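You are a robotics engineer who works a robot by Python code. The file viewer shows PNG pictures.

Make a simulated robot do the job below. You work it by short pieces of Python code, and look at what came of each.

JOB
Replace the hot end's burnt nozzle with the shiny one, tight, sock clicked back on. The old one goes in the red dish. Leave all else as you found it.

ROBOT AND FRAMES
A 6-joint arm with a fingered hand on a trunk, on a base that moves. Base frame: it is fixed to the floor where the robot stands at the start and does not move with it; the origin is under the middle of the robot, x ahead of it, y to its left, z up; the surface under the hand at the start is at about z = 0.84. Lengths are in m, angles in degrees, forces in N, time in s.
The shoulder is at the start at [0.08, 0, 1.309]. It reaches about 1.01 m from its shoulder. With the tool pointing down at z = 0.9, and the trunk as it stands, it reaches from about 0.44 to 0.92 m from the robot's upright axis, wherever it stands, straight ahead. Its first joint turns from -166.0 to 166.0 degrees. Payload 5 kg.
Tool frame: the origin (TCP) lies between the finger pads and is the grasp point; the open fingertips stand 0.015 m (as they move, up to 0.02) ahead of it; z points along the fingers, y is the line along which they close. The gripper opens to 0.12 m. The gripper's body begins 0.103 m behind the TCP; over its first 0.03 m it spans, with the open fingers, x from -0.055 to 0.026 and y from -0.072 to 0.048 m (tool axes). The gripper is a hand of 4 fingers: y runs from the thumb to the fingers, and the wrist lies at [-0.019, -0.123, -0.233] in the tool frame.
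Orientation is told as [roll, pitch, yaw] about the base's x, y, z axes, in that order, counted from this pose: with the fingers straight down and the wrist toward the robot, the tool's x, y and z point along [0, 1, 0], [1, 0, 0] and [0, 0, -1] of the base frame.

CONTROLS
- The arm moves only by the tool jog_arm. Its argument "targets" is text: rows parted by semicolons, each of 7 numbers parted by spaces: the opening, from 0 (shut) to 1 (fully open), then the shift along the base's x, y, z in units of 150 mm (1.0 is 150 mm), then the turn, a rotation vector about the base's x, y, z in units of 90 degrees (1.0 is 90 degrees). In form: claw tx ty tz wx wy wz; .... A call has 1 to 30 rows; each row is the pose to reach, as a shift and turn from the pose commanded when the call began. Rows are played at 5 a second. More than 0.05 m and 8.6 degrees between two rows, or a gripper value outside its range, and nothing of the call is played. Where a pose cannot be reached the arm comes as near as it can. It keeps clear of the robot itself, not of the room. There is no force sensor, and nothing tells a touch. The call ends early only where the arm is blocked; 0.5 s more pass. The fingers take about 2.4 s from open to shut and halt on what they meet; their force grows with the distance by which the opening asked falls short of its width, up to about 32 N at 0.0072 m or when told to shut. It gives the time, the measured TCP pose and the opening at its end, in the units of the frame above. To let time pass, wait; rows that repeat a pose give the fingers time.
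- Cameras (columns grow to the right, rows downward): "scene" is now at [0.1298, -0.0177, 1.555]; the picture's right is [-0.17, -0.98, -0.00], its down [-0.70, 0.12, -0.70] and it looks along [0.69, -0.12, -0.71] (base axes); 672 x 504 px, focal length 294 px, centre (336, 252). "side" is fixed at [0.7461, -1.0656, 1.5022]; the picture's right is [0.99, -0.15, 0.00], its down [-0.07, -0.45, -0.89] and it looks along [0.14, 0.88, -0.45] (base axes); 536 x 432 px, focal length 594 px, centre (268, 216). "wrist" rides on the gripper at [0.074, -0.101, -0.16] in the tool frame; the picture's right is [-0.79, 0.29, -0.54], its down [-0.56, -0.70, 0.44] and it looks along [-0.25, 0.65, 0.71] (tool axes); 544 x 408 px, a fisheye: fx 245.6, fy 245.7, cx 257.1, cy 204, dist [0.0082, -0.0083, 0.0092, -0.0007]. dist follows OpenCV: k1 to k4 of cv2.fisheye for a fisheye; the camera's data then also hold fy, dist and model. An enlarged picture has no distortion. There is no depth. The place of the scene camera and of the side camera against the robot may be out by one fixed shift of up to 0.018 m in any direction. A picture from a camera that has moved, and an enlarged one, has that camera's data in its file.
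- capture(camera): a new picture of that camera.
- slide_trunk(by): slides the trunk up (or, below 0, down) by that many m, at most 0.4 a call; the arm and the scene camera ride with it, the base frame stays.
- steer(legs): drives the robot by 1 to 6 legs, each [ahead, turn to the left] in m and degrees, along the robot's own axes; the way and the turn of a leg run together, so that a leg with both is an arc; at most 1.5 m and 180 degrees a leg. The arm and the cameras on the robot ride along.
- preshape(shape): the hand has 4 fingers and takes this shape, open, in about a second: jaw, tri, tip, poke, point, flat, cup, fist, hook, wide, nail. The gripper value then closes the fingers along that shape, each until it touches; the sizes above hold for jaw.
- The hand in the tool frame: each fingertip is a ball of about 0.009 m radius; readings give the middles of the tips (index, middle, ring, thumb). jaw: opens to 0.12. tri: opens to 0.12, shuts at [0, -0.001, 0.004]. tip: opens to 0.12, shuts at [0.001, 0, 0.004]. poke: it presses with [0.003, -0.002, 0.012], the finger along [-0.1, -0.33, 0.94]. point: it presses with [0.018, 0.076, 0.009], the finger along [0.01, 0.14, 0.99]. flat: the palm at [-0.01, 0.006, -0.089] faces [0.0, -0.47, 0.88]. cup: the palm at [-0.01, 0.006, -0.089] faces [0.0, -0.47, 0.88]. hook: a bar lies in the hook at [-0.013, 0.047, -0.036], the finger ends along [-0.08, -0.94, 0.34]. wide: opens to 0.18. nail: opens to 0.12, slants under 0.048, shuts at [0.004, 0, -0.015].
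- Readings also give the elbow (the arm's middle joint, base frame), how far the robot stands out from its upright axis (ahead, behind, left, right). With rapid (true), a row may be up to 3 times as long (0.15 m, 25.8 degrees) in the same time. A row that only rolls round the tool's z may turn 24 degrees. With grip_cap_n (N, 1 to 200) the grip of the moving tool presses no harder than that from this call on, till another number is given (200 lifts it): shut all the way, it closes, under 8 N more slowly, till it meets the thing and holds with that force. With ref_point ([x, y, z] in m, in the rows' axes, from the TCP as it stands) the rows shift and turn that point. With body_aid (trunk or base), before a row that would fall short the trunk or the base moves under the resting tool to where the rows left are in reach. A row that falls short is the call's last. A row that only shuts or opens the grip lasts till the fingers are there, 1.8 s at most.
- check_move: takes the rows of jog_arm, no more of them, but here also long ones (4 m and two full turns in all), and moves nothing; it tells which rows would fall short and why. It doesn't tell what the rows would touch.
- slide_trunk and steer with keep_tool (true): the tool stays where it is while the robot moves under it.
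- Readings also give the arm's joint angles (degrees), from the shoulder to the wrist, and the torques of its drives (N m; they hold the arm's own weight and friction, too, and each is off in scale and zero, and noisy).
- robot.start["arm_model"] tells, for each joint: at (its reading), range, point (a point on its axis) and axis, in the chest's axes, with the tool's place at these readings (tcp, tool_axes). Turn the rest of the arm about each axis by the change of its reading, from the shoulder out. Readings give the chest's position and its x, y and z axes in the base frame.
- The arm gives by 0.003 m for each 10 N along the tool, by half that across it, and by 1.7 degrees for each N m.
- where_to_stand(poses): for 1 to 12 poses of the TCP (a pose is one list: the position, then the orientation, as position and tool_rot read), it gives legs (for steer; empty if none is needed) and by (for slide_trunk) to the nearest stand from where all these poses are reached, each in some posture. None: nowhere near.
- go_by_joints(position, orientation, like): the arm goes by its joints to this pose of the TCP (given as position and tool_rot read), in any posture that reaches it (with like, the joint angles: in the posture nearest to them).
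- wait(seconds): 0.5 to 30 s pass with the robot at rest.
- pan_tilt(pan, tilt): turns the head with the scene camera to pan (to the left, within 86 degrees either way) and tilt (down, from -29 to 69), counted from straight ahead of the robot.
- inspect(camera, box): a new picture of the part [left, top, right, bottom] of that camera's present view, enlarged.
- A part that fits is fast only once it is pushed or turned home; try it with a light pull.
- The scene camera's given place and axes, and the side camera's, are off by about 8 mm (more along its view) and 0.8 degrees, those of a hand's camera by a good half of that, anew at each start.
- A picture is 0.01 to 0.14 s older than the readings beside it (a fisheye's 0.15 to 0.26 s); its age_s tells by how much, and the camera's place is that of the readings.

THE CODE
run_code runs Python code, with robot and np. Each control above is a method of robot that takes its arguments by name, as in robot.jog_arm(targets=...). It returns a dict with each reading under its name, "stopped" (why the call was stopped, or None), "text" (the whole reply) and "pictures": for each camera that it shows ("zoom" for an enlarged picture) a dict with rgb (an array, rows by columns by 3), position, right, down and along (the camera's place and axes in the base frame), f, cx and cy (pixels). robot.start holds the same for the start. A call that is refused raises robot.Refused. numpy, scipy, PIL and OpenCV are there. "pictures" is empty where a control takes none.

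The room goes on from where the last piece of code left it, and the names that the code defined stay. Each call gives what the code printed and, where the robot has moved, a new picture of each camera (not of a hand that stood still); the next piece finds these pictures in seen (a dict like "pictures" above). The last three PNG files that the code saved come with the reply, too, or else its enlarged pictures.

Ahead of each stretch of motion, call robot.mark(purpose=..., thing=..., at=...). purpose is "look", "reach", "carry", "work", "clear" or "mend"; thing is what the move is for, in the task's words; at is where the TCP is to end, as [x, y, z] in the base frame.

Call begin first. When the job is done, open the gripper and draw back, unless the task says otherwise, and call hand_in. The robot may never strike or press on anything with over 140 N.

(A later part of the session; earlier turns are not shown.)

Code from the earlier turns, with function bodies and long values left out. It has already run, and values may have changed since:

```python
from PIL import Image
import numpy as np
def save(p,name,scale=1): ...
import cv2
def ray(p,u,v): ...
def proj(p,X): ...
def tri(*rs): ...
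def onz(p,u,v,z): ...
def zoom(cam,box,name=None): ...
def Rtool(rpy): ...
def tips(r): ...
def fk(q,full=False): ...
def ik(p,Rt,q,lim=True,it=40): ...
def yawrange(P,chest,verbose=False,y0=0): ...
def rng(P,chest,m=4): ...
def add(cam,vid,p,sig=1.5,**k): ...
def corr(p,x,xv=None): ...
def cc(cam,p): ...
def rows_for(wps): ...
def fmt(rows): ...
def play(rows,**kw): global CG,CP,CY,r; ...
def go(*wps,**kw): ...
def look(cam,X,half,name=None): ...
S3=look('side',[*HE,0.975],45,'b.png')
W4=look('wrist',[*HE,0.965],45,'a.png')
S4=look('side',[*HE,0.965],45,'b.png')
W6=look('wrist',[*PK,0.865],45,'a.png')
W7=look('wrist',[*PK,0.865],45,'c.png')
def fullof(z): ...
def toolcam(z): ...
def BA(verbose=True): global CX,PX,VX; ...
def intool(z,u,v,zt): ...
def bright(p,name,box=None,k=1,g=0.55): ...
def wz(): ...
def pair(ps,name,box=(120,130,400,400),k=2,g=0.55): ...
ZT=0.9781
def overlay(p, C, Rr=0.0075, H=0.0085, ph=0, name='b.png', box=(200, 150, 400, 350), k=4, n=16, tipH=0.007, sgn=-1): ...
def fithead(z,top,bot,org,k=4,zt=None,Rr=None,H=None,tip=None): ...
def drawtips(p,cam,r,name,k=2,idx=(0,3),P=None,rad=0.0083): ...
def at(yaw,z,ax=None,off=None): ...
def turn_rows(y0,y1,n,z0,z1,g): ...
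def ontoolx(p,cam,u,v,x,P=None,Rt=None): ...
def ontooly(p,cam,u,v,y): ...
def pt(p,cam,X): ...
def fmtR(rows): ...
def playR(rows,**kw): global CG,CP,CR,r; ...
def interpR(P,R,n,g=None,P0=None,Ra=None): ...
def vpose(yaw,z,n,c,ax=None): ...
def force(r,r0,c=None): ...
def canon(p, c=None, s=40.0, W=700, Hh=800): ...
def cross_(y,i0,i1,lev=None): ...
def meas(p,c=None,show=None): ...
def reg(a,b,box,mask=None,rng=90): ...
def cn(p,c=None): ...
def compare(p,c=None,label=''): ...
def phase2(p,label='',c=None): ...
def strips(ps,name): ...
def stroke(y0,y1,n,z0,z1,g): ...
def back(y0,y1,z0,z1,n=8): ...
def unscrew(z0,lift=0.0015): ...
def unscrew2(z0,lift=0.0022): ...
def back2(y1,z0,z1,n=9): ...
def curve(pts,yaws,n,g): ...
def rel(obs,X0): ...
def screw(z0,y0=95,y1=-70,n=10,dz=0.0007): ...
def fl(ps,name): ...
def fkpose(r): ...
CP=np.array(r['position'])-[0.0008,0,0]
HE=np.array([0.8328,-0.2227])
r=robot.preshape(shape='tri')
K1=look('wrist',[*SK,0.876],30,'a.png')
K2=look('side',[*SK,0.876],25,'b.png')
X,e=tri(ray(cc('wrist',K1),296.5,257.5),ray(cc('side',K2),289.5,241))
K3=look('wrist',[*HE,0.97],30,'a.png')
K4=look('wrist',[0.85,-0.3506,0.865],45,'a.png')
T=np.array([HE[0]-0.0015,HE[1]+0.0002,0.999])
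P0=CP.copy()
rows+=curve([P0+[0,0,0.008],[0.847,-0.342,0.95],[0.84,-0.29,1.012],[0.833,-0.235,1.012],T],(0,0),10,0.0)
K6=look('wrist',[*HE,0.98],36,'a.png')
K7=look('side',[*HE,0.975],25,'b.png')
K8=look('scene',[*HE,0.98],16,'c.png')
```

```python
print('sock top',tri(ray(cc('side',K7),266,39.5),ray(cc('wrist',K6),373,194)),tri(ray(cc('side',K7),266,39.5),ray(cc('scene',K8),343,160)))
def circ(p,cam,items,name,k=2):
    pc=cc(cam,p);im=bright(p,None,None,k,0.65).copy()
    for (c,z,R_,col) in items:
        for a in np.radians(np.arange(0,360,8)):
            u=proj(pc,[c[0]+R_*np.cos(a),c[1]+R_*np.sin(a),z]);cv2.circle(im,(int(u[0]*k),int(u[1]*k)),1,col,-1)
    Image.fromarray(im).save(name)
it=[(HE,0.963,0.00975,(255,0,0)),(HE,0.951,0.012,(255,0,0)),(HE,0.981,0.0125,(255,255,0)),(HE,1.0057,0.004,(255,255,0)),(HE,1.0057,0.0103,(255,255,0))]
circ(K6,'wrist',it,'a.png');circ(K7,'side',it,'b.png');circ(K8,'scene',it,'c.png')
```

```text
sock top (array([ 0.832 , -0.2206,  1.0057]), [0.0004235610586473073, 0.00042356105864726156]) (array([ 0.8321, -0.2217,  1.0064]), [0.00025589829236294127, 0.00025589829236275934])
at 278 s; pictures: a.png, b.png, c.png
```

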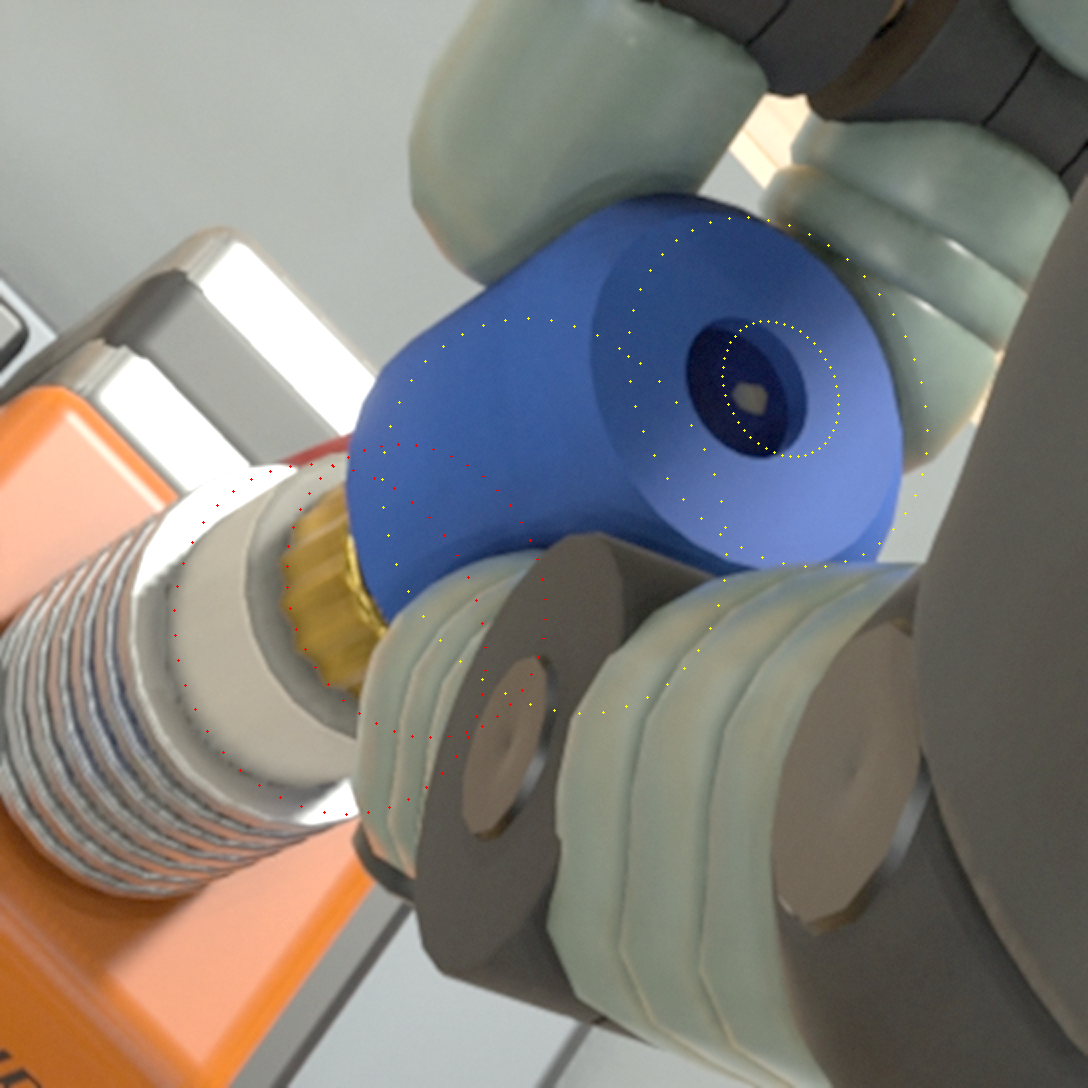

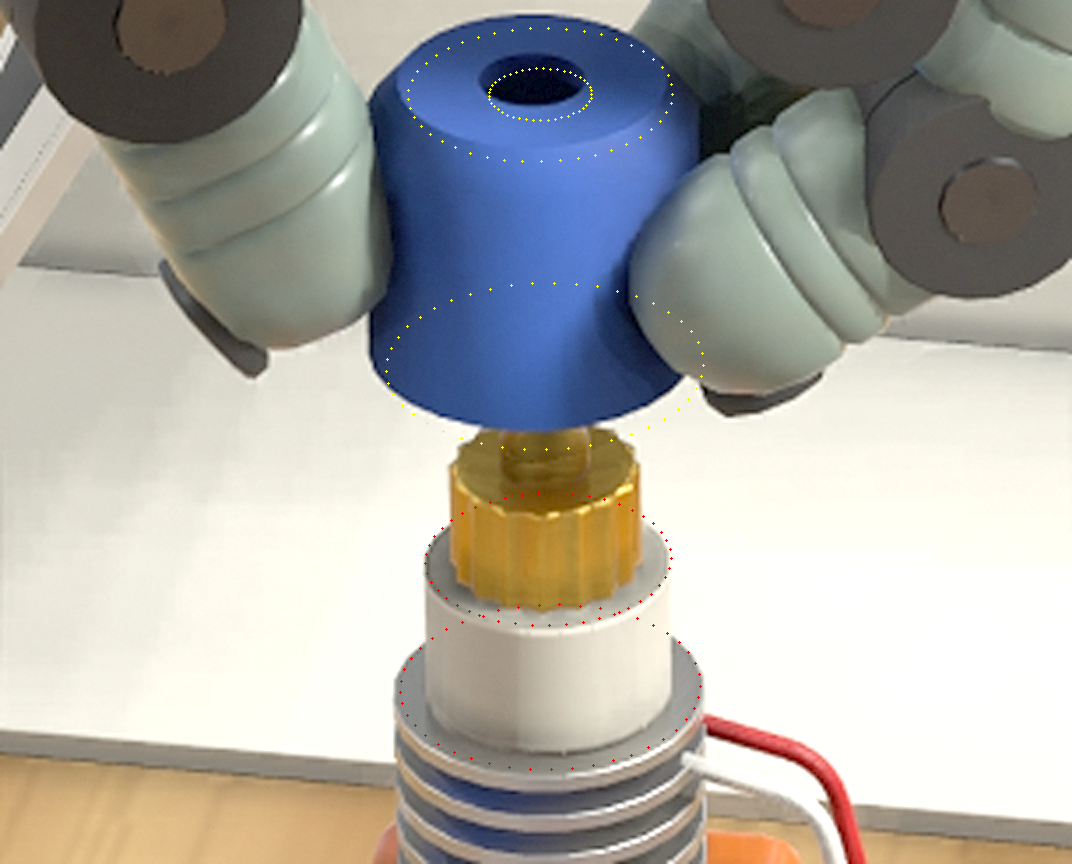

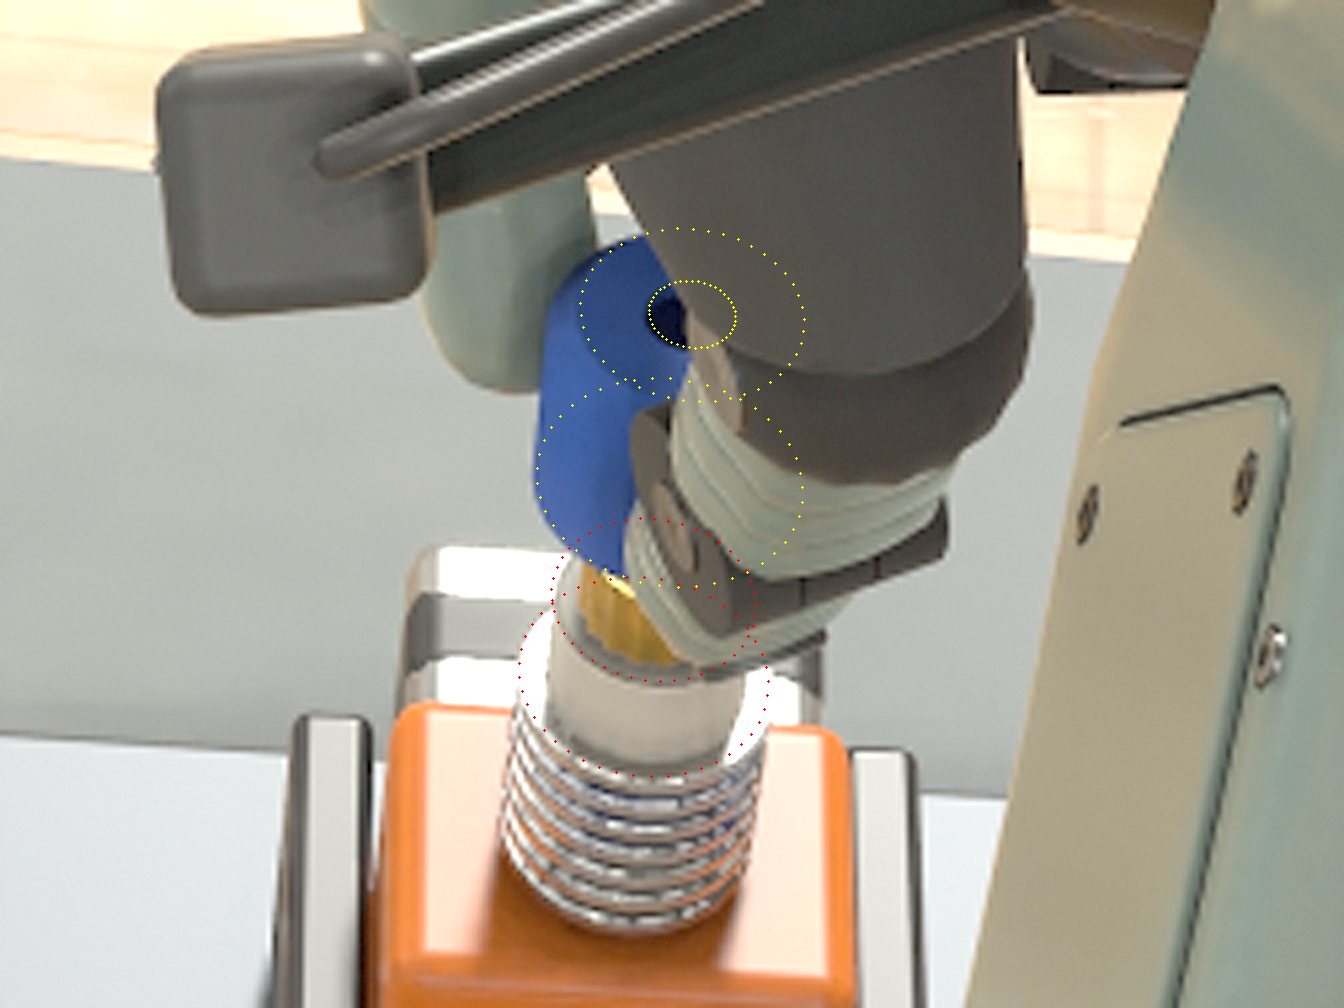

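```python
T=np.array([0.8320,-0.2228,0.972])
robot.mark(purpose="carry",thing="sock",at=[T[0],T[1],0.9675])
rk0=r
play([(0.0,np.array([T[0],T[1],z]),0) for z in (0.995,0.988,0.982,0.978,0.975,0.972)]);force(r,rk0)
K9=look('wrist',[*HE,0.97],36,'a.png')
K10=look('side',[*HE,0.96],25,'b.png')
```

```text
t 279.1 cmd [ 0.832  -0.2228  0.972 ] 0 0.0 | read [0.8314, -0.222, 0.9709] [0.2, 0.1, 0.1] w 0.0174 d [-0.0006  0.0008 -0.0011]
   tips [[0.0119, 0.0169, 0.0044], [-0.0112, 0.0167, 0.0044], [-0.0001, -0.0183, 0.0024]] tq [0.75, 21.7, -0.7, 9.81, 0.82, 1.38, 0.1] q [28.3, 23.2, 0.0, 94.8, 16.8, -84.8, -24.7] chest [0.1759, -0.0, 1.4377]
force on hand [-2.9  0.4  2.9] res [-0.87  0.78 -0.14  0.05 -0.16 -0.24]
at 279 s; pictures: scene, wrist, side, a.png, b.png
```

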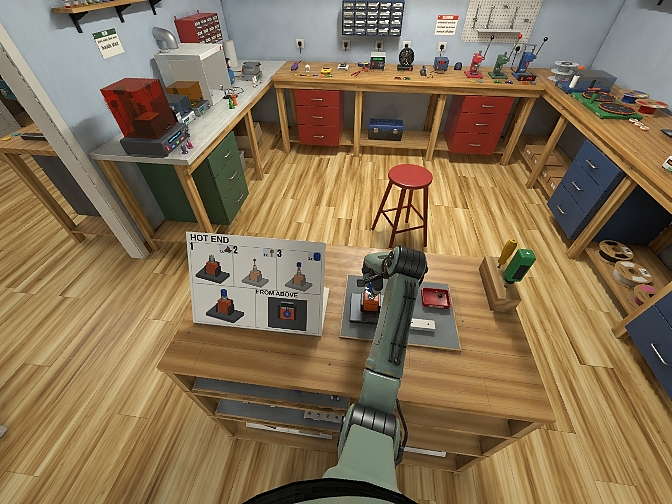

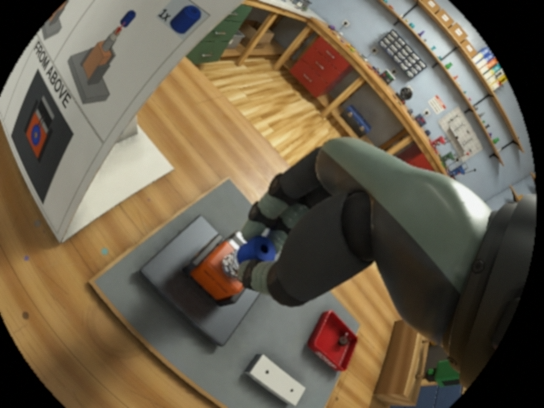

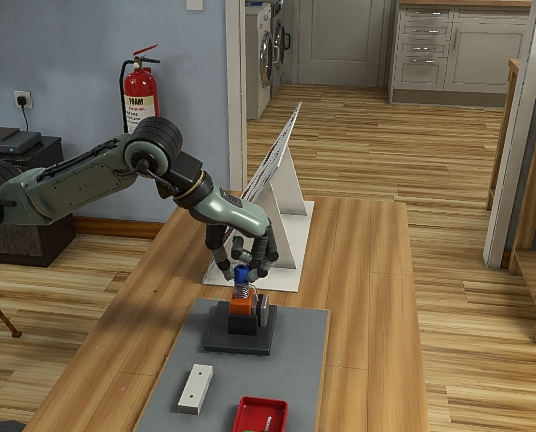

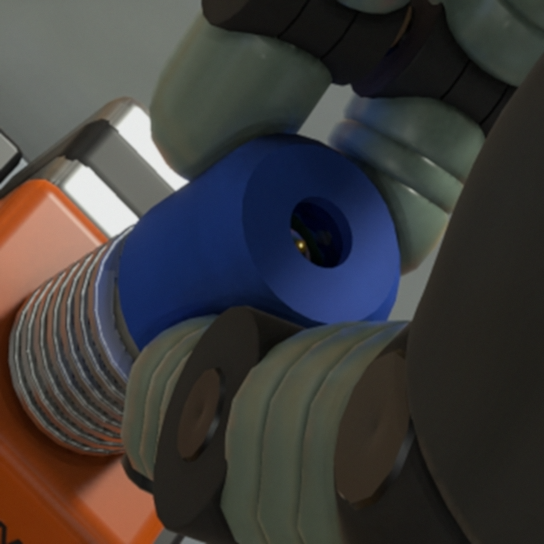

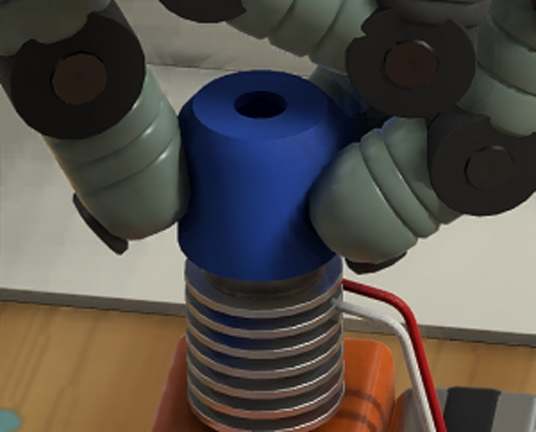

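```python
T=np.array([0.8323,-0.2228,0.958])
robot.mark(purpose="work",thing="sock",at=[T[0],T[1],0.9675])
play([(0.0,np.array([T[0],T[1],z]),0) for z in (0.969,0.966,0.962,0.958)]);force(r,rk0)
K11=look('wrist',[*HE,0.97],36,'a.png')
K12=look('side',[*HE,0.96],25,'b.png')
K12b=look('side',[*HE,0.965],45)
Image.fromarray(np.hstack([S4['rgb'],K12b['rgb']])).save('c.png')
```

```text
t 280.2 cmd [ 0.8323 -0.2228  0.958 ] 0 0.0 | read [0.8335, -0.2245, 0.9649] [0.2, -0.4, -0.1] w 0.0174 d [ 0.0012 -0.0017  0.0069]
   tips [[0.0116, 0.0156, 0.0043], [-0.0112, 0.0167, 0.0044], [-0.0001, -0.0183, 0.0024]] tq [-0.15, 13.71, -0.17, 4.52, -0.11, 0.17, -0.05] q [28.3, 22.8, 0.0, 93.9, 17.0, -83.2, -25.2] chest [0.175, -0.0007, 1.439]
force on hand [-4.1  0.5 16.6] res [-1.54  0.7   0.24 -0.02 -0.19 -0.24]
at 280 s; pictures: scene, wrist, side, a.png, b.png, c.png
```

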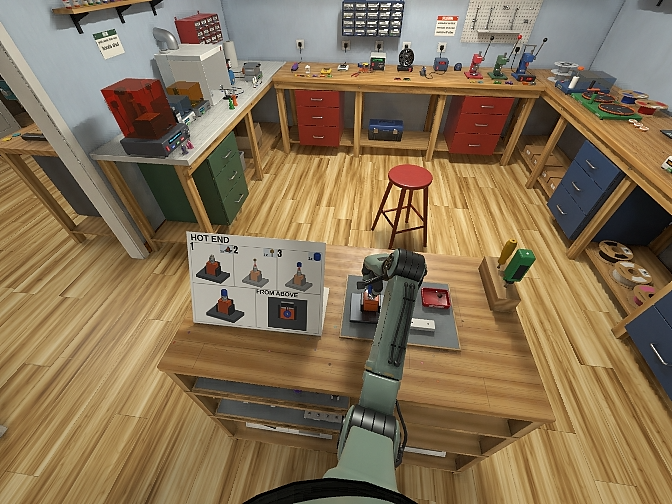

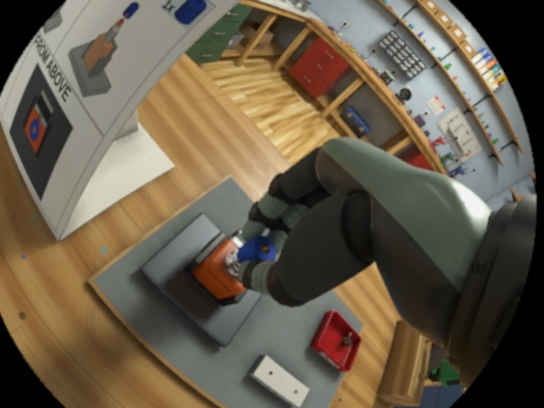

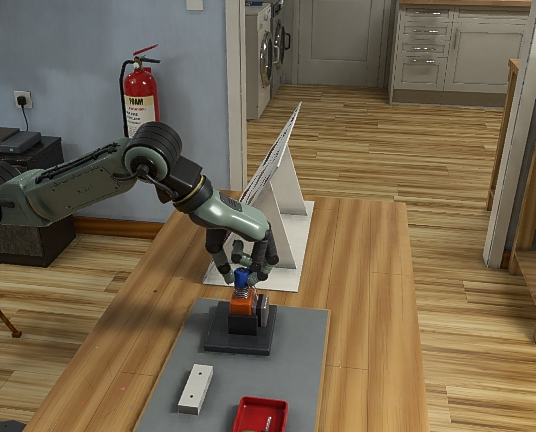

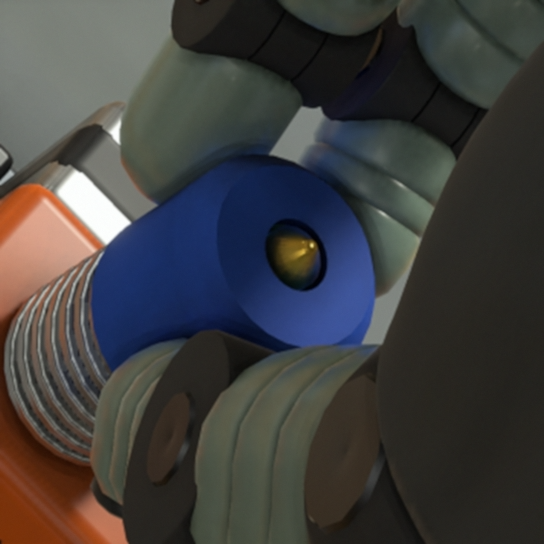

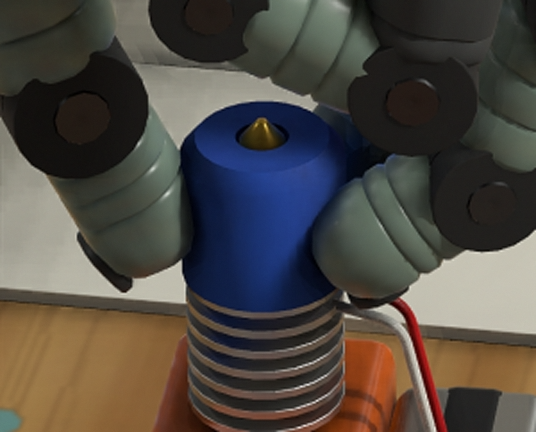

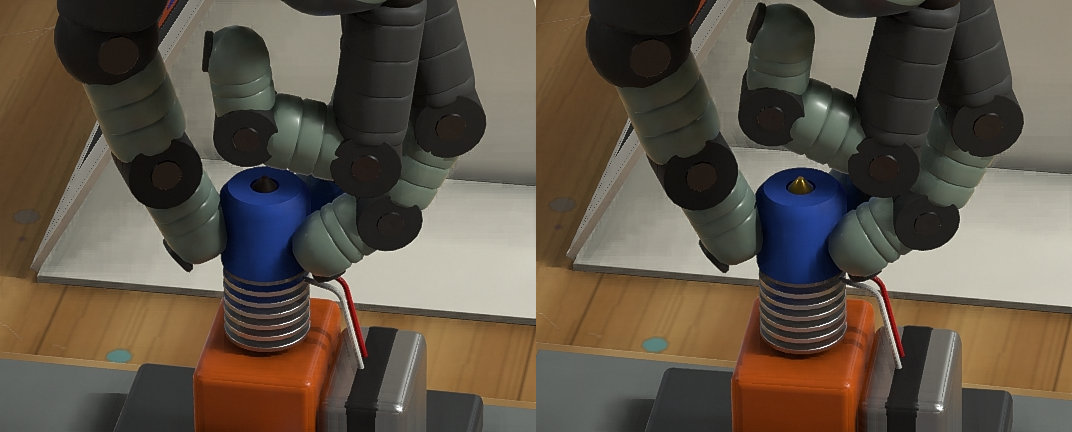

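```python
robot.mark(purpose="work",thing="sock",at=[T[0],T[1],0.969])
play([(0.0,np.array([T[0],T[1],z]),0) for z in (0.963,0.967,0.969)]);force(r,rk0)
K13=look('side',[*HE,0.96],25)
Image.fromarray(np.hstack([bright(p,None,(150,60,390,340),2,0.7) for p in (K10,K12,K13)])).save('c.png')
```

```text
t 281.0 cmd [ 0.8323 -0.2228  0.969 ] 0 0.0 | read [0.8319, -0.223, 0.9671] [0.3, 0.1, 0.0] w 0.0172 d [-0.0004 -0.0002 -0.0019]
   tips [[0.0116, 0.0156, 0.0043], [-0.0112, 0.0167, 0.0044], [-0.0001, -0.0183, 0.0024]] tq [1.2, 23.94, -1.06, 12.36, 0.93, 1.59, 0.19] q [28.3, 23.0, 0.0, 94.3, 16.8, -84.2, -24.9] chest [0.1769, -0.0003, 1.4371]
force on hand [-0.7  0.6 -2.9] res [-0.99  0.35  0.21  0.   -0.1  -0.18]
at 281 s; pictures: scene, wrist, side, c.png
```

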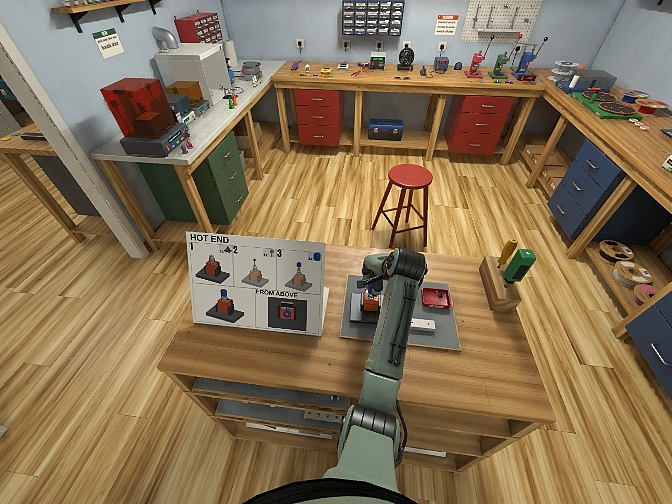

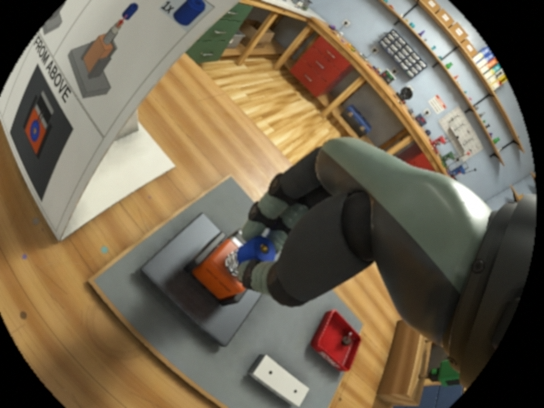

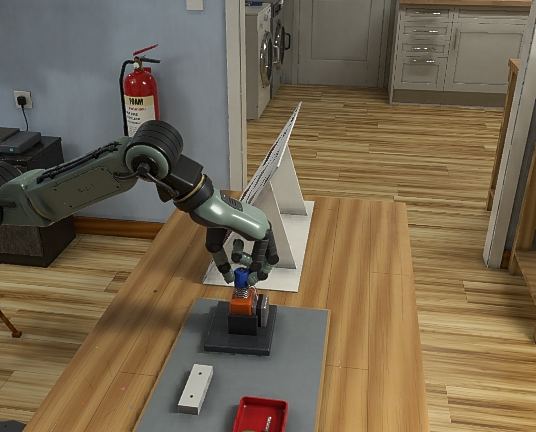

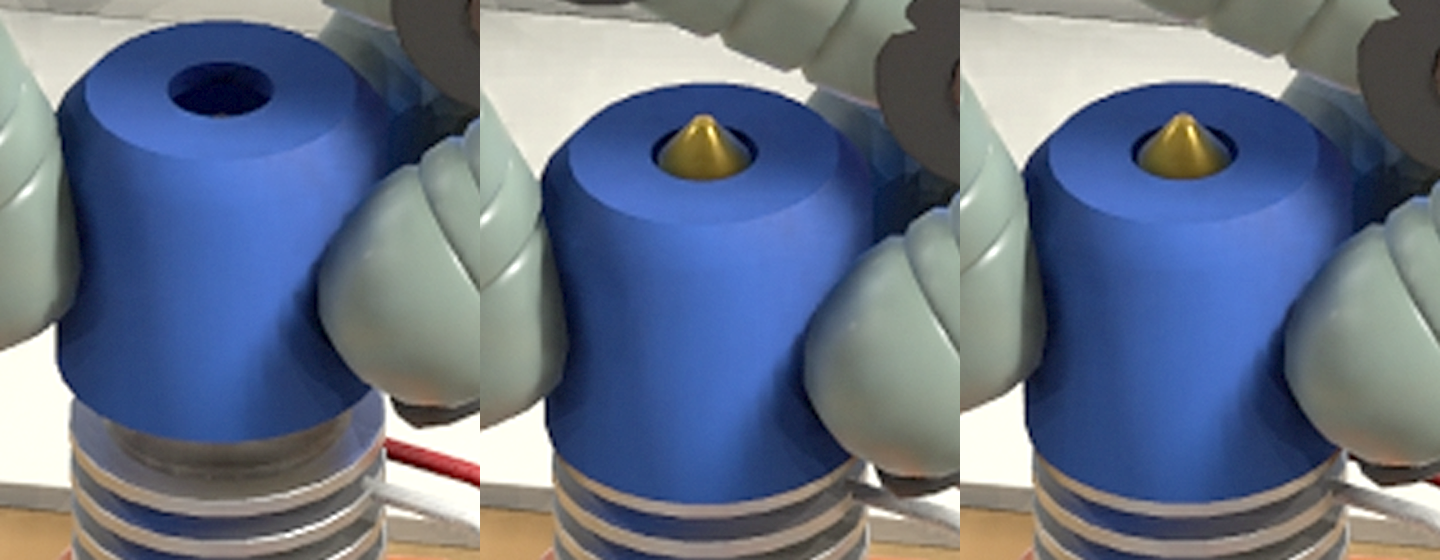

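```python
E=np.array([0.73,-0.25,1.11])
robot.mark(purpose="clear",thing="sock",at=list(E))
P0=np.array([T[0],T[1],0.9665])
rows=[(0.0,P0,0),(0.36,P0,0),(0.42,P0+[0,0,0.008],0),(0.5,P0+[0,0,0.028],0),(0.6,P0+[-0.004,-0.001,0.055],0),(0.72,np.array([0.812,-0.228,1.055]),0),(0.85,np.array([0.785,-0.236,1.083]),0),(0.95,np.array([0.752,-0.244,1.102]),0),(1.0,E,0)]
play(rows)
F1=look('side',[*HE,0.965],45)
F2=zoom('side',[170,255,340,432])
F3=zoom('scene',[330,262,470,362])
Image.fromarray(np.hstack([S3['rgb'],F1['rgb']])).save('a.png')
bright(F3,'b.png',None,2,0.8)
F4=zoom('wrist',[130,170,330,400]);bright(F4,'c.png',None,2,0.8)
```

```text
t 284.3 cmd [ 0.73 -0.25  1.11] 0 1.0 | read [0.7301, -0.2517, 1.1091] [0.2, -0.2, 0.0] w 0.0845 d [ 0.0001 -0.0017 -0.0009]
   tips [[0.0104, 0.0529, 0.0041], [-0.0115, 0.0529, 0.0058], [0.0012, -0.053, 0.0036]] tq [0.26, 19.77, 0.2, 7.5, 0.5, 1.24, 0.2] q [37.6, 25.9, 0.0, 118.3, 23.5, -111.6, -22.4] chest [0.1768, 0.0001, 1.4384]
at 289 s; pictures: scene, wrist, side, a.png, b.png, c.png
```

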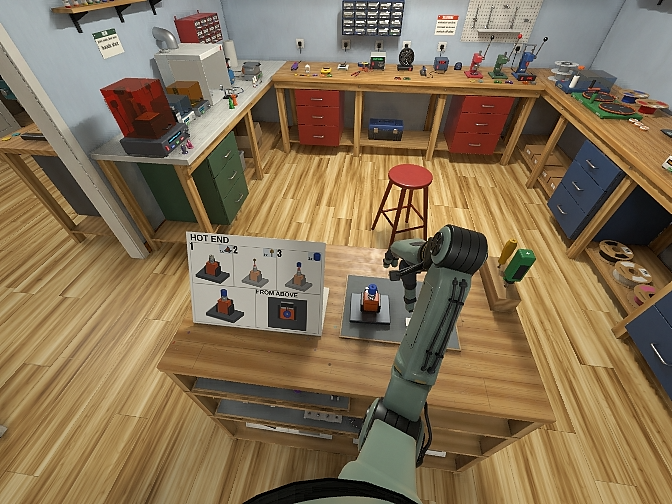

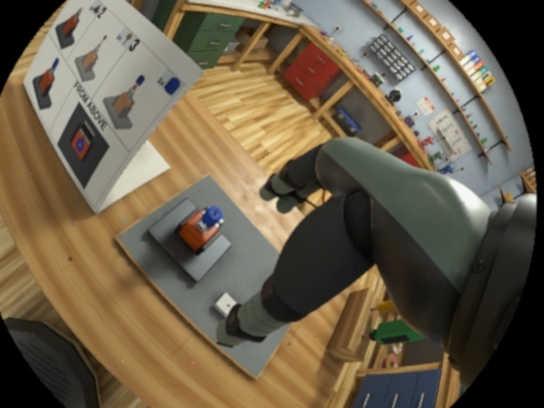

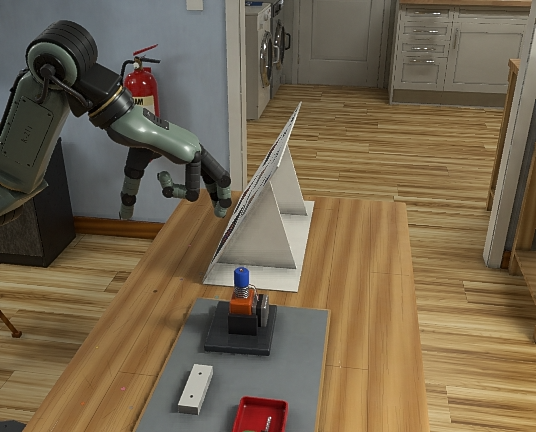

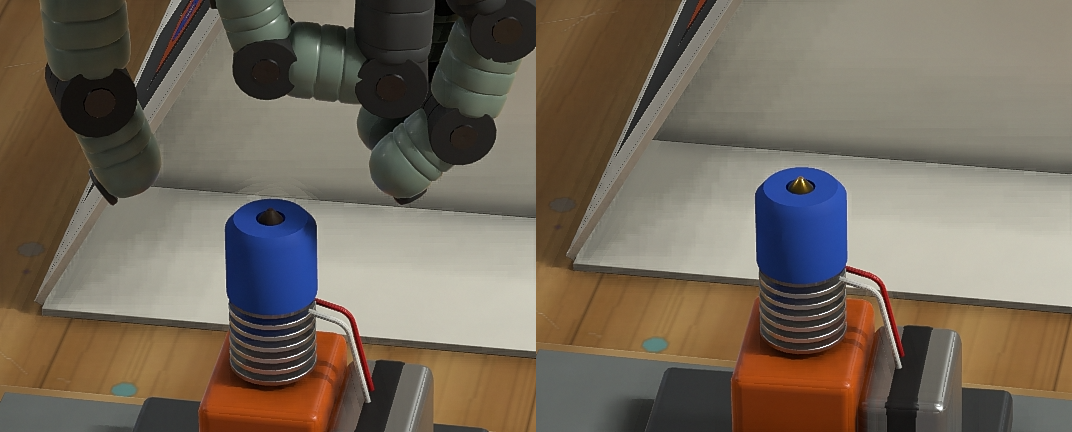

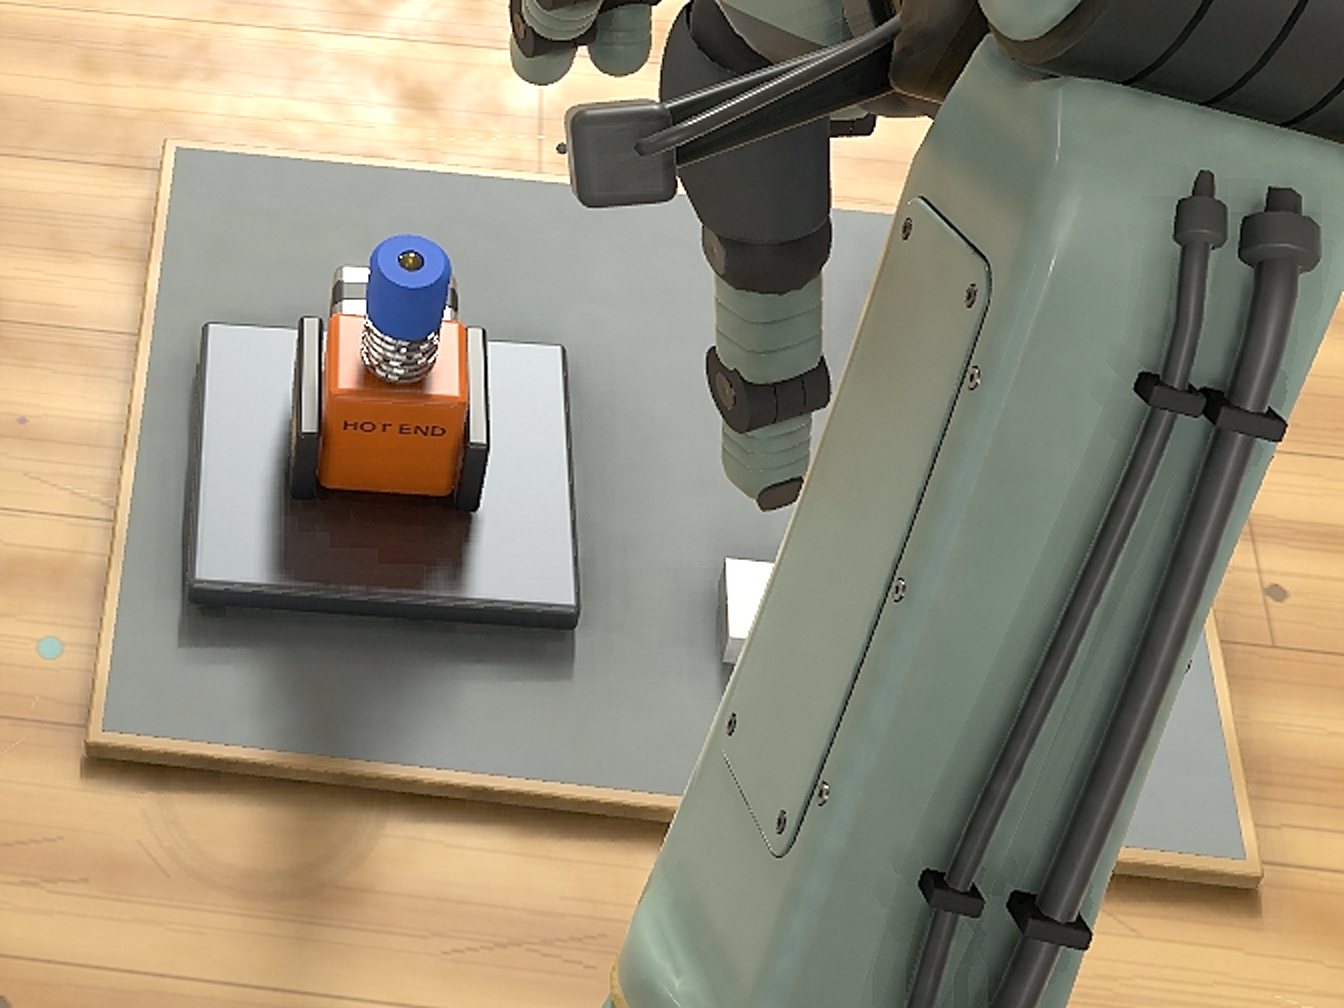

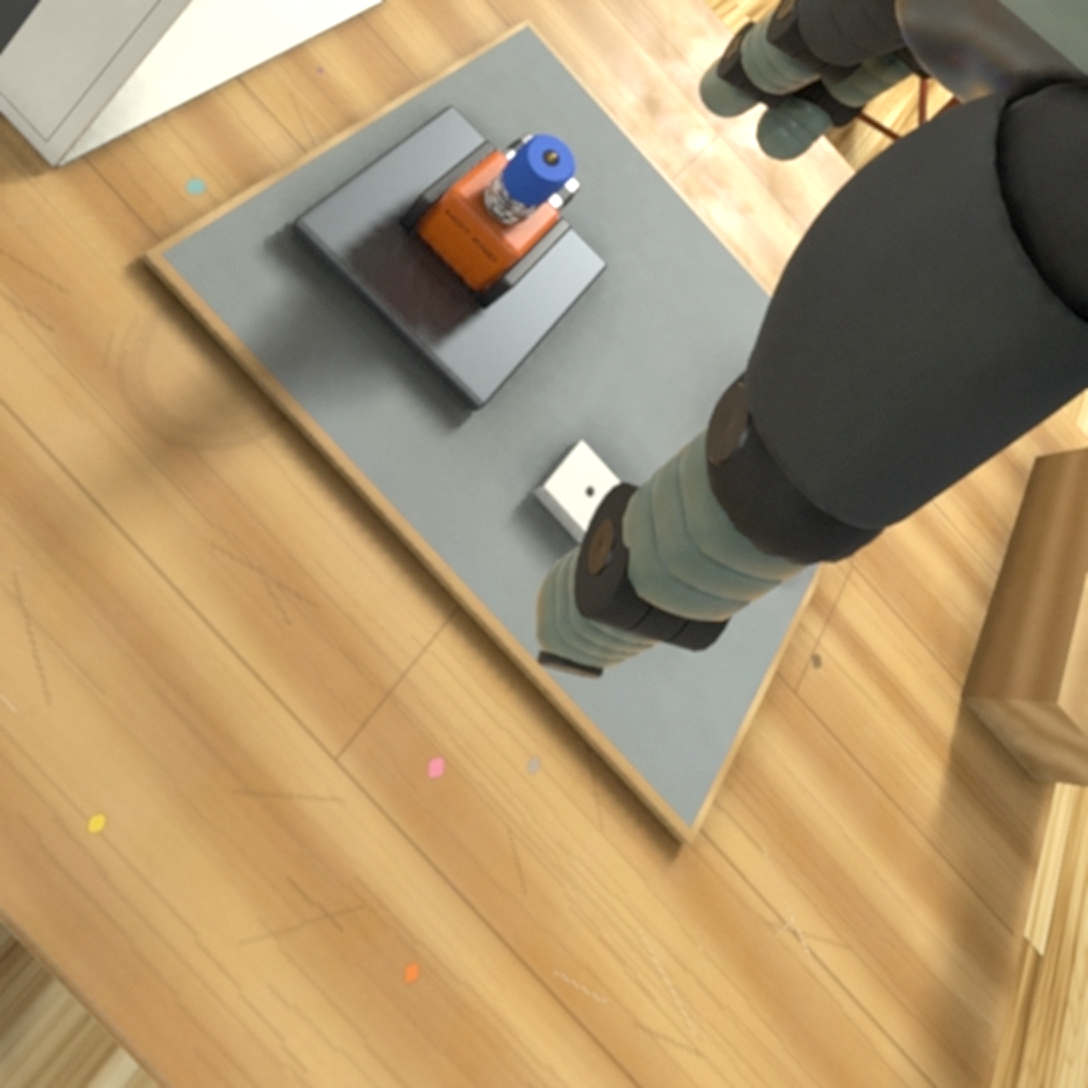

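```python
a=robot.start['pictures']['side']['rgb'];b=robot.capture(camera='side')['pictures']['side']['rgb']
Image.fromarray(np.hstack([cv2.resize(x[230:432,150:350],None,fx=3,fy=3,interpolation=cv2.INTER_CUBIC) for x in (a,b)])).save('a.png')
print(r['text'])
```

```text
time_s: 284.3
position: [0.7301, -0.2517, 1.1091]
tool_rot: [0.2, -0.2, 0.0]
width: 0.0845
shape: tri
fingertips: [[0.0104, 0.0529, 0.0041], [-0.0115, 0.0529, 0.0058], [-0.0321, -0.009, -0.0662], [0.0012, -0.053, 0.0036]]
joint angles: [37.6, 25.9, 0.0, 118.3, 23.5, -111.6, -22.4]
joint torques: [0.26, 19.77, 0.2, 7.5, 0.5, 1.24, 0.2]
elbow: [0.4258, -0.1311, 1.0895]
joints allow a turn about the tool's z of: [60.0, -20.0]
trunk travel left (down, up): [-0.718, 0.122]
robot x, y, heading: [0.174, 0.0013, -0.0]
stands out: [0.642, 0.296, 0.338, 0.338]
chest position: [0.1768, 0.0001, 1.4384]
chest axes: [[1.0, 0.0001, 0.0], [-0.0001, 1.0, 0.0002], [0.0, -0.0002, 1.0]]
head pan, tilt: [-10.0, 45.2]
at 291 s; pictures: a.png
```

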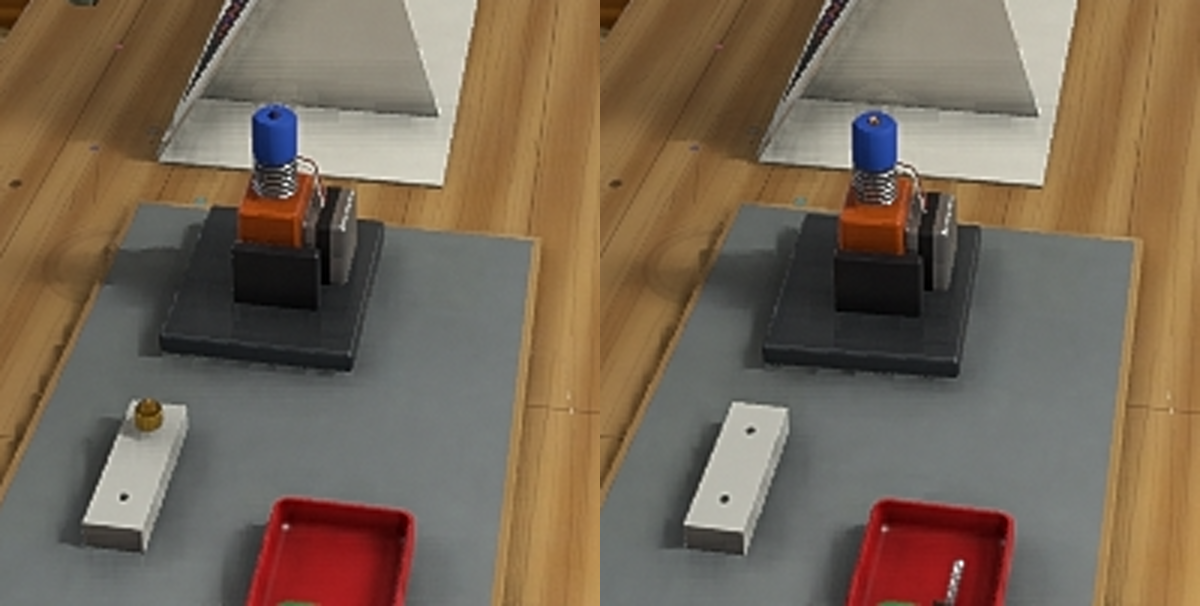

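Request:
hand_in()

```text
Handed in.
```

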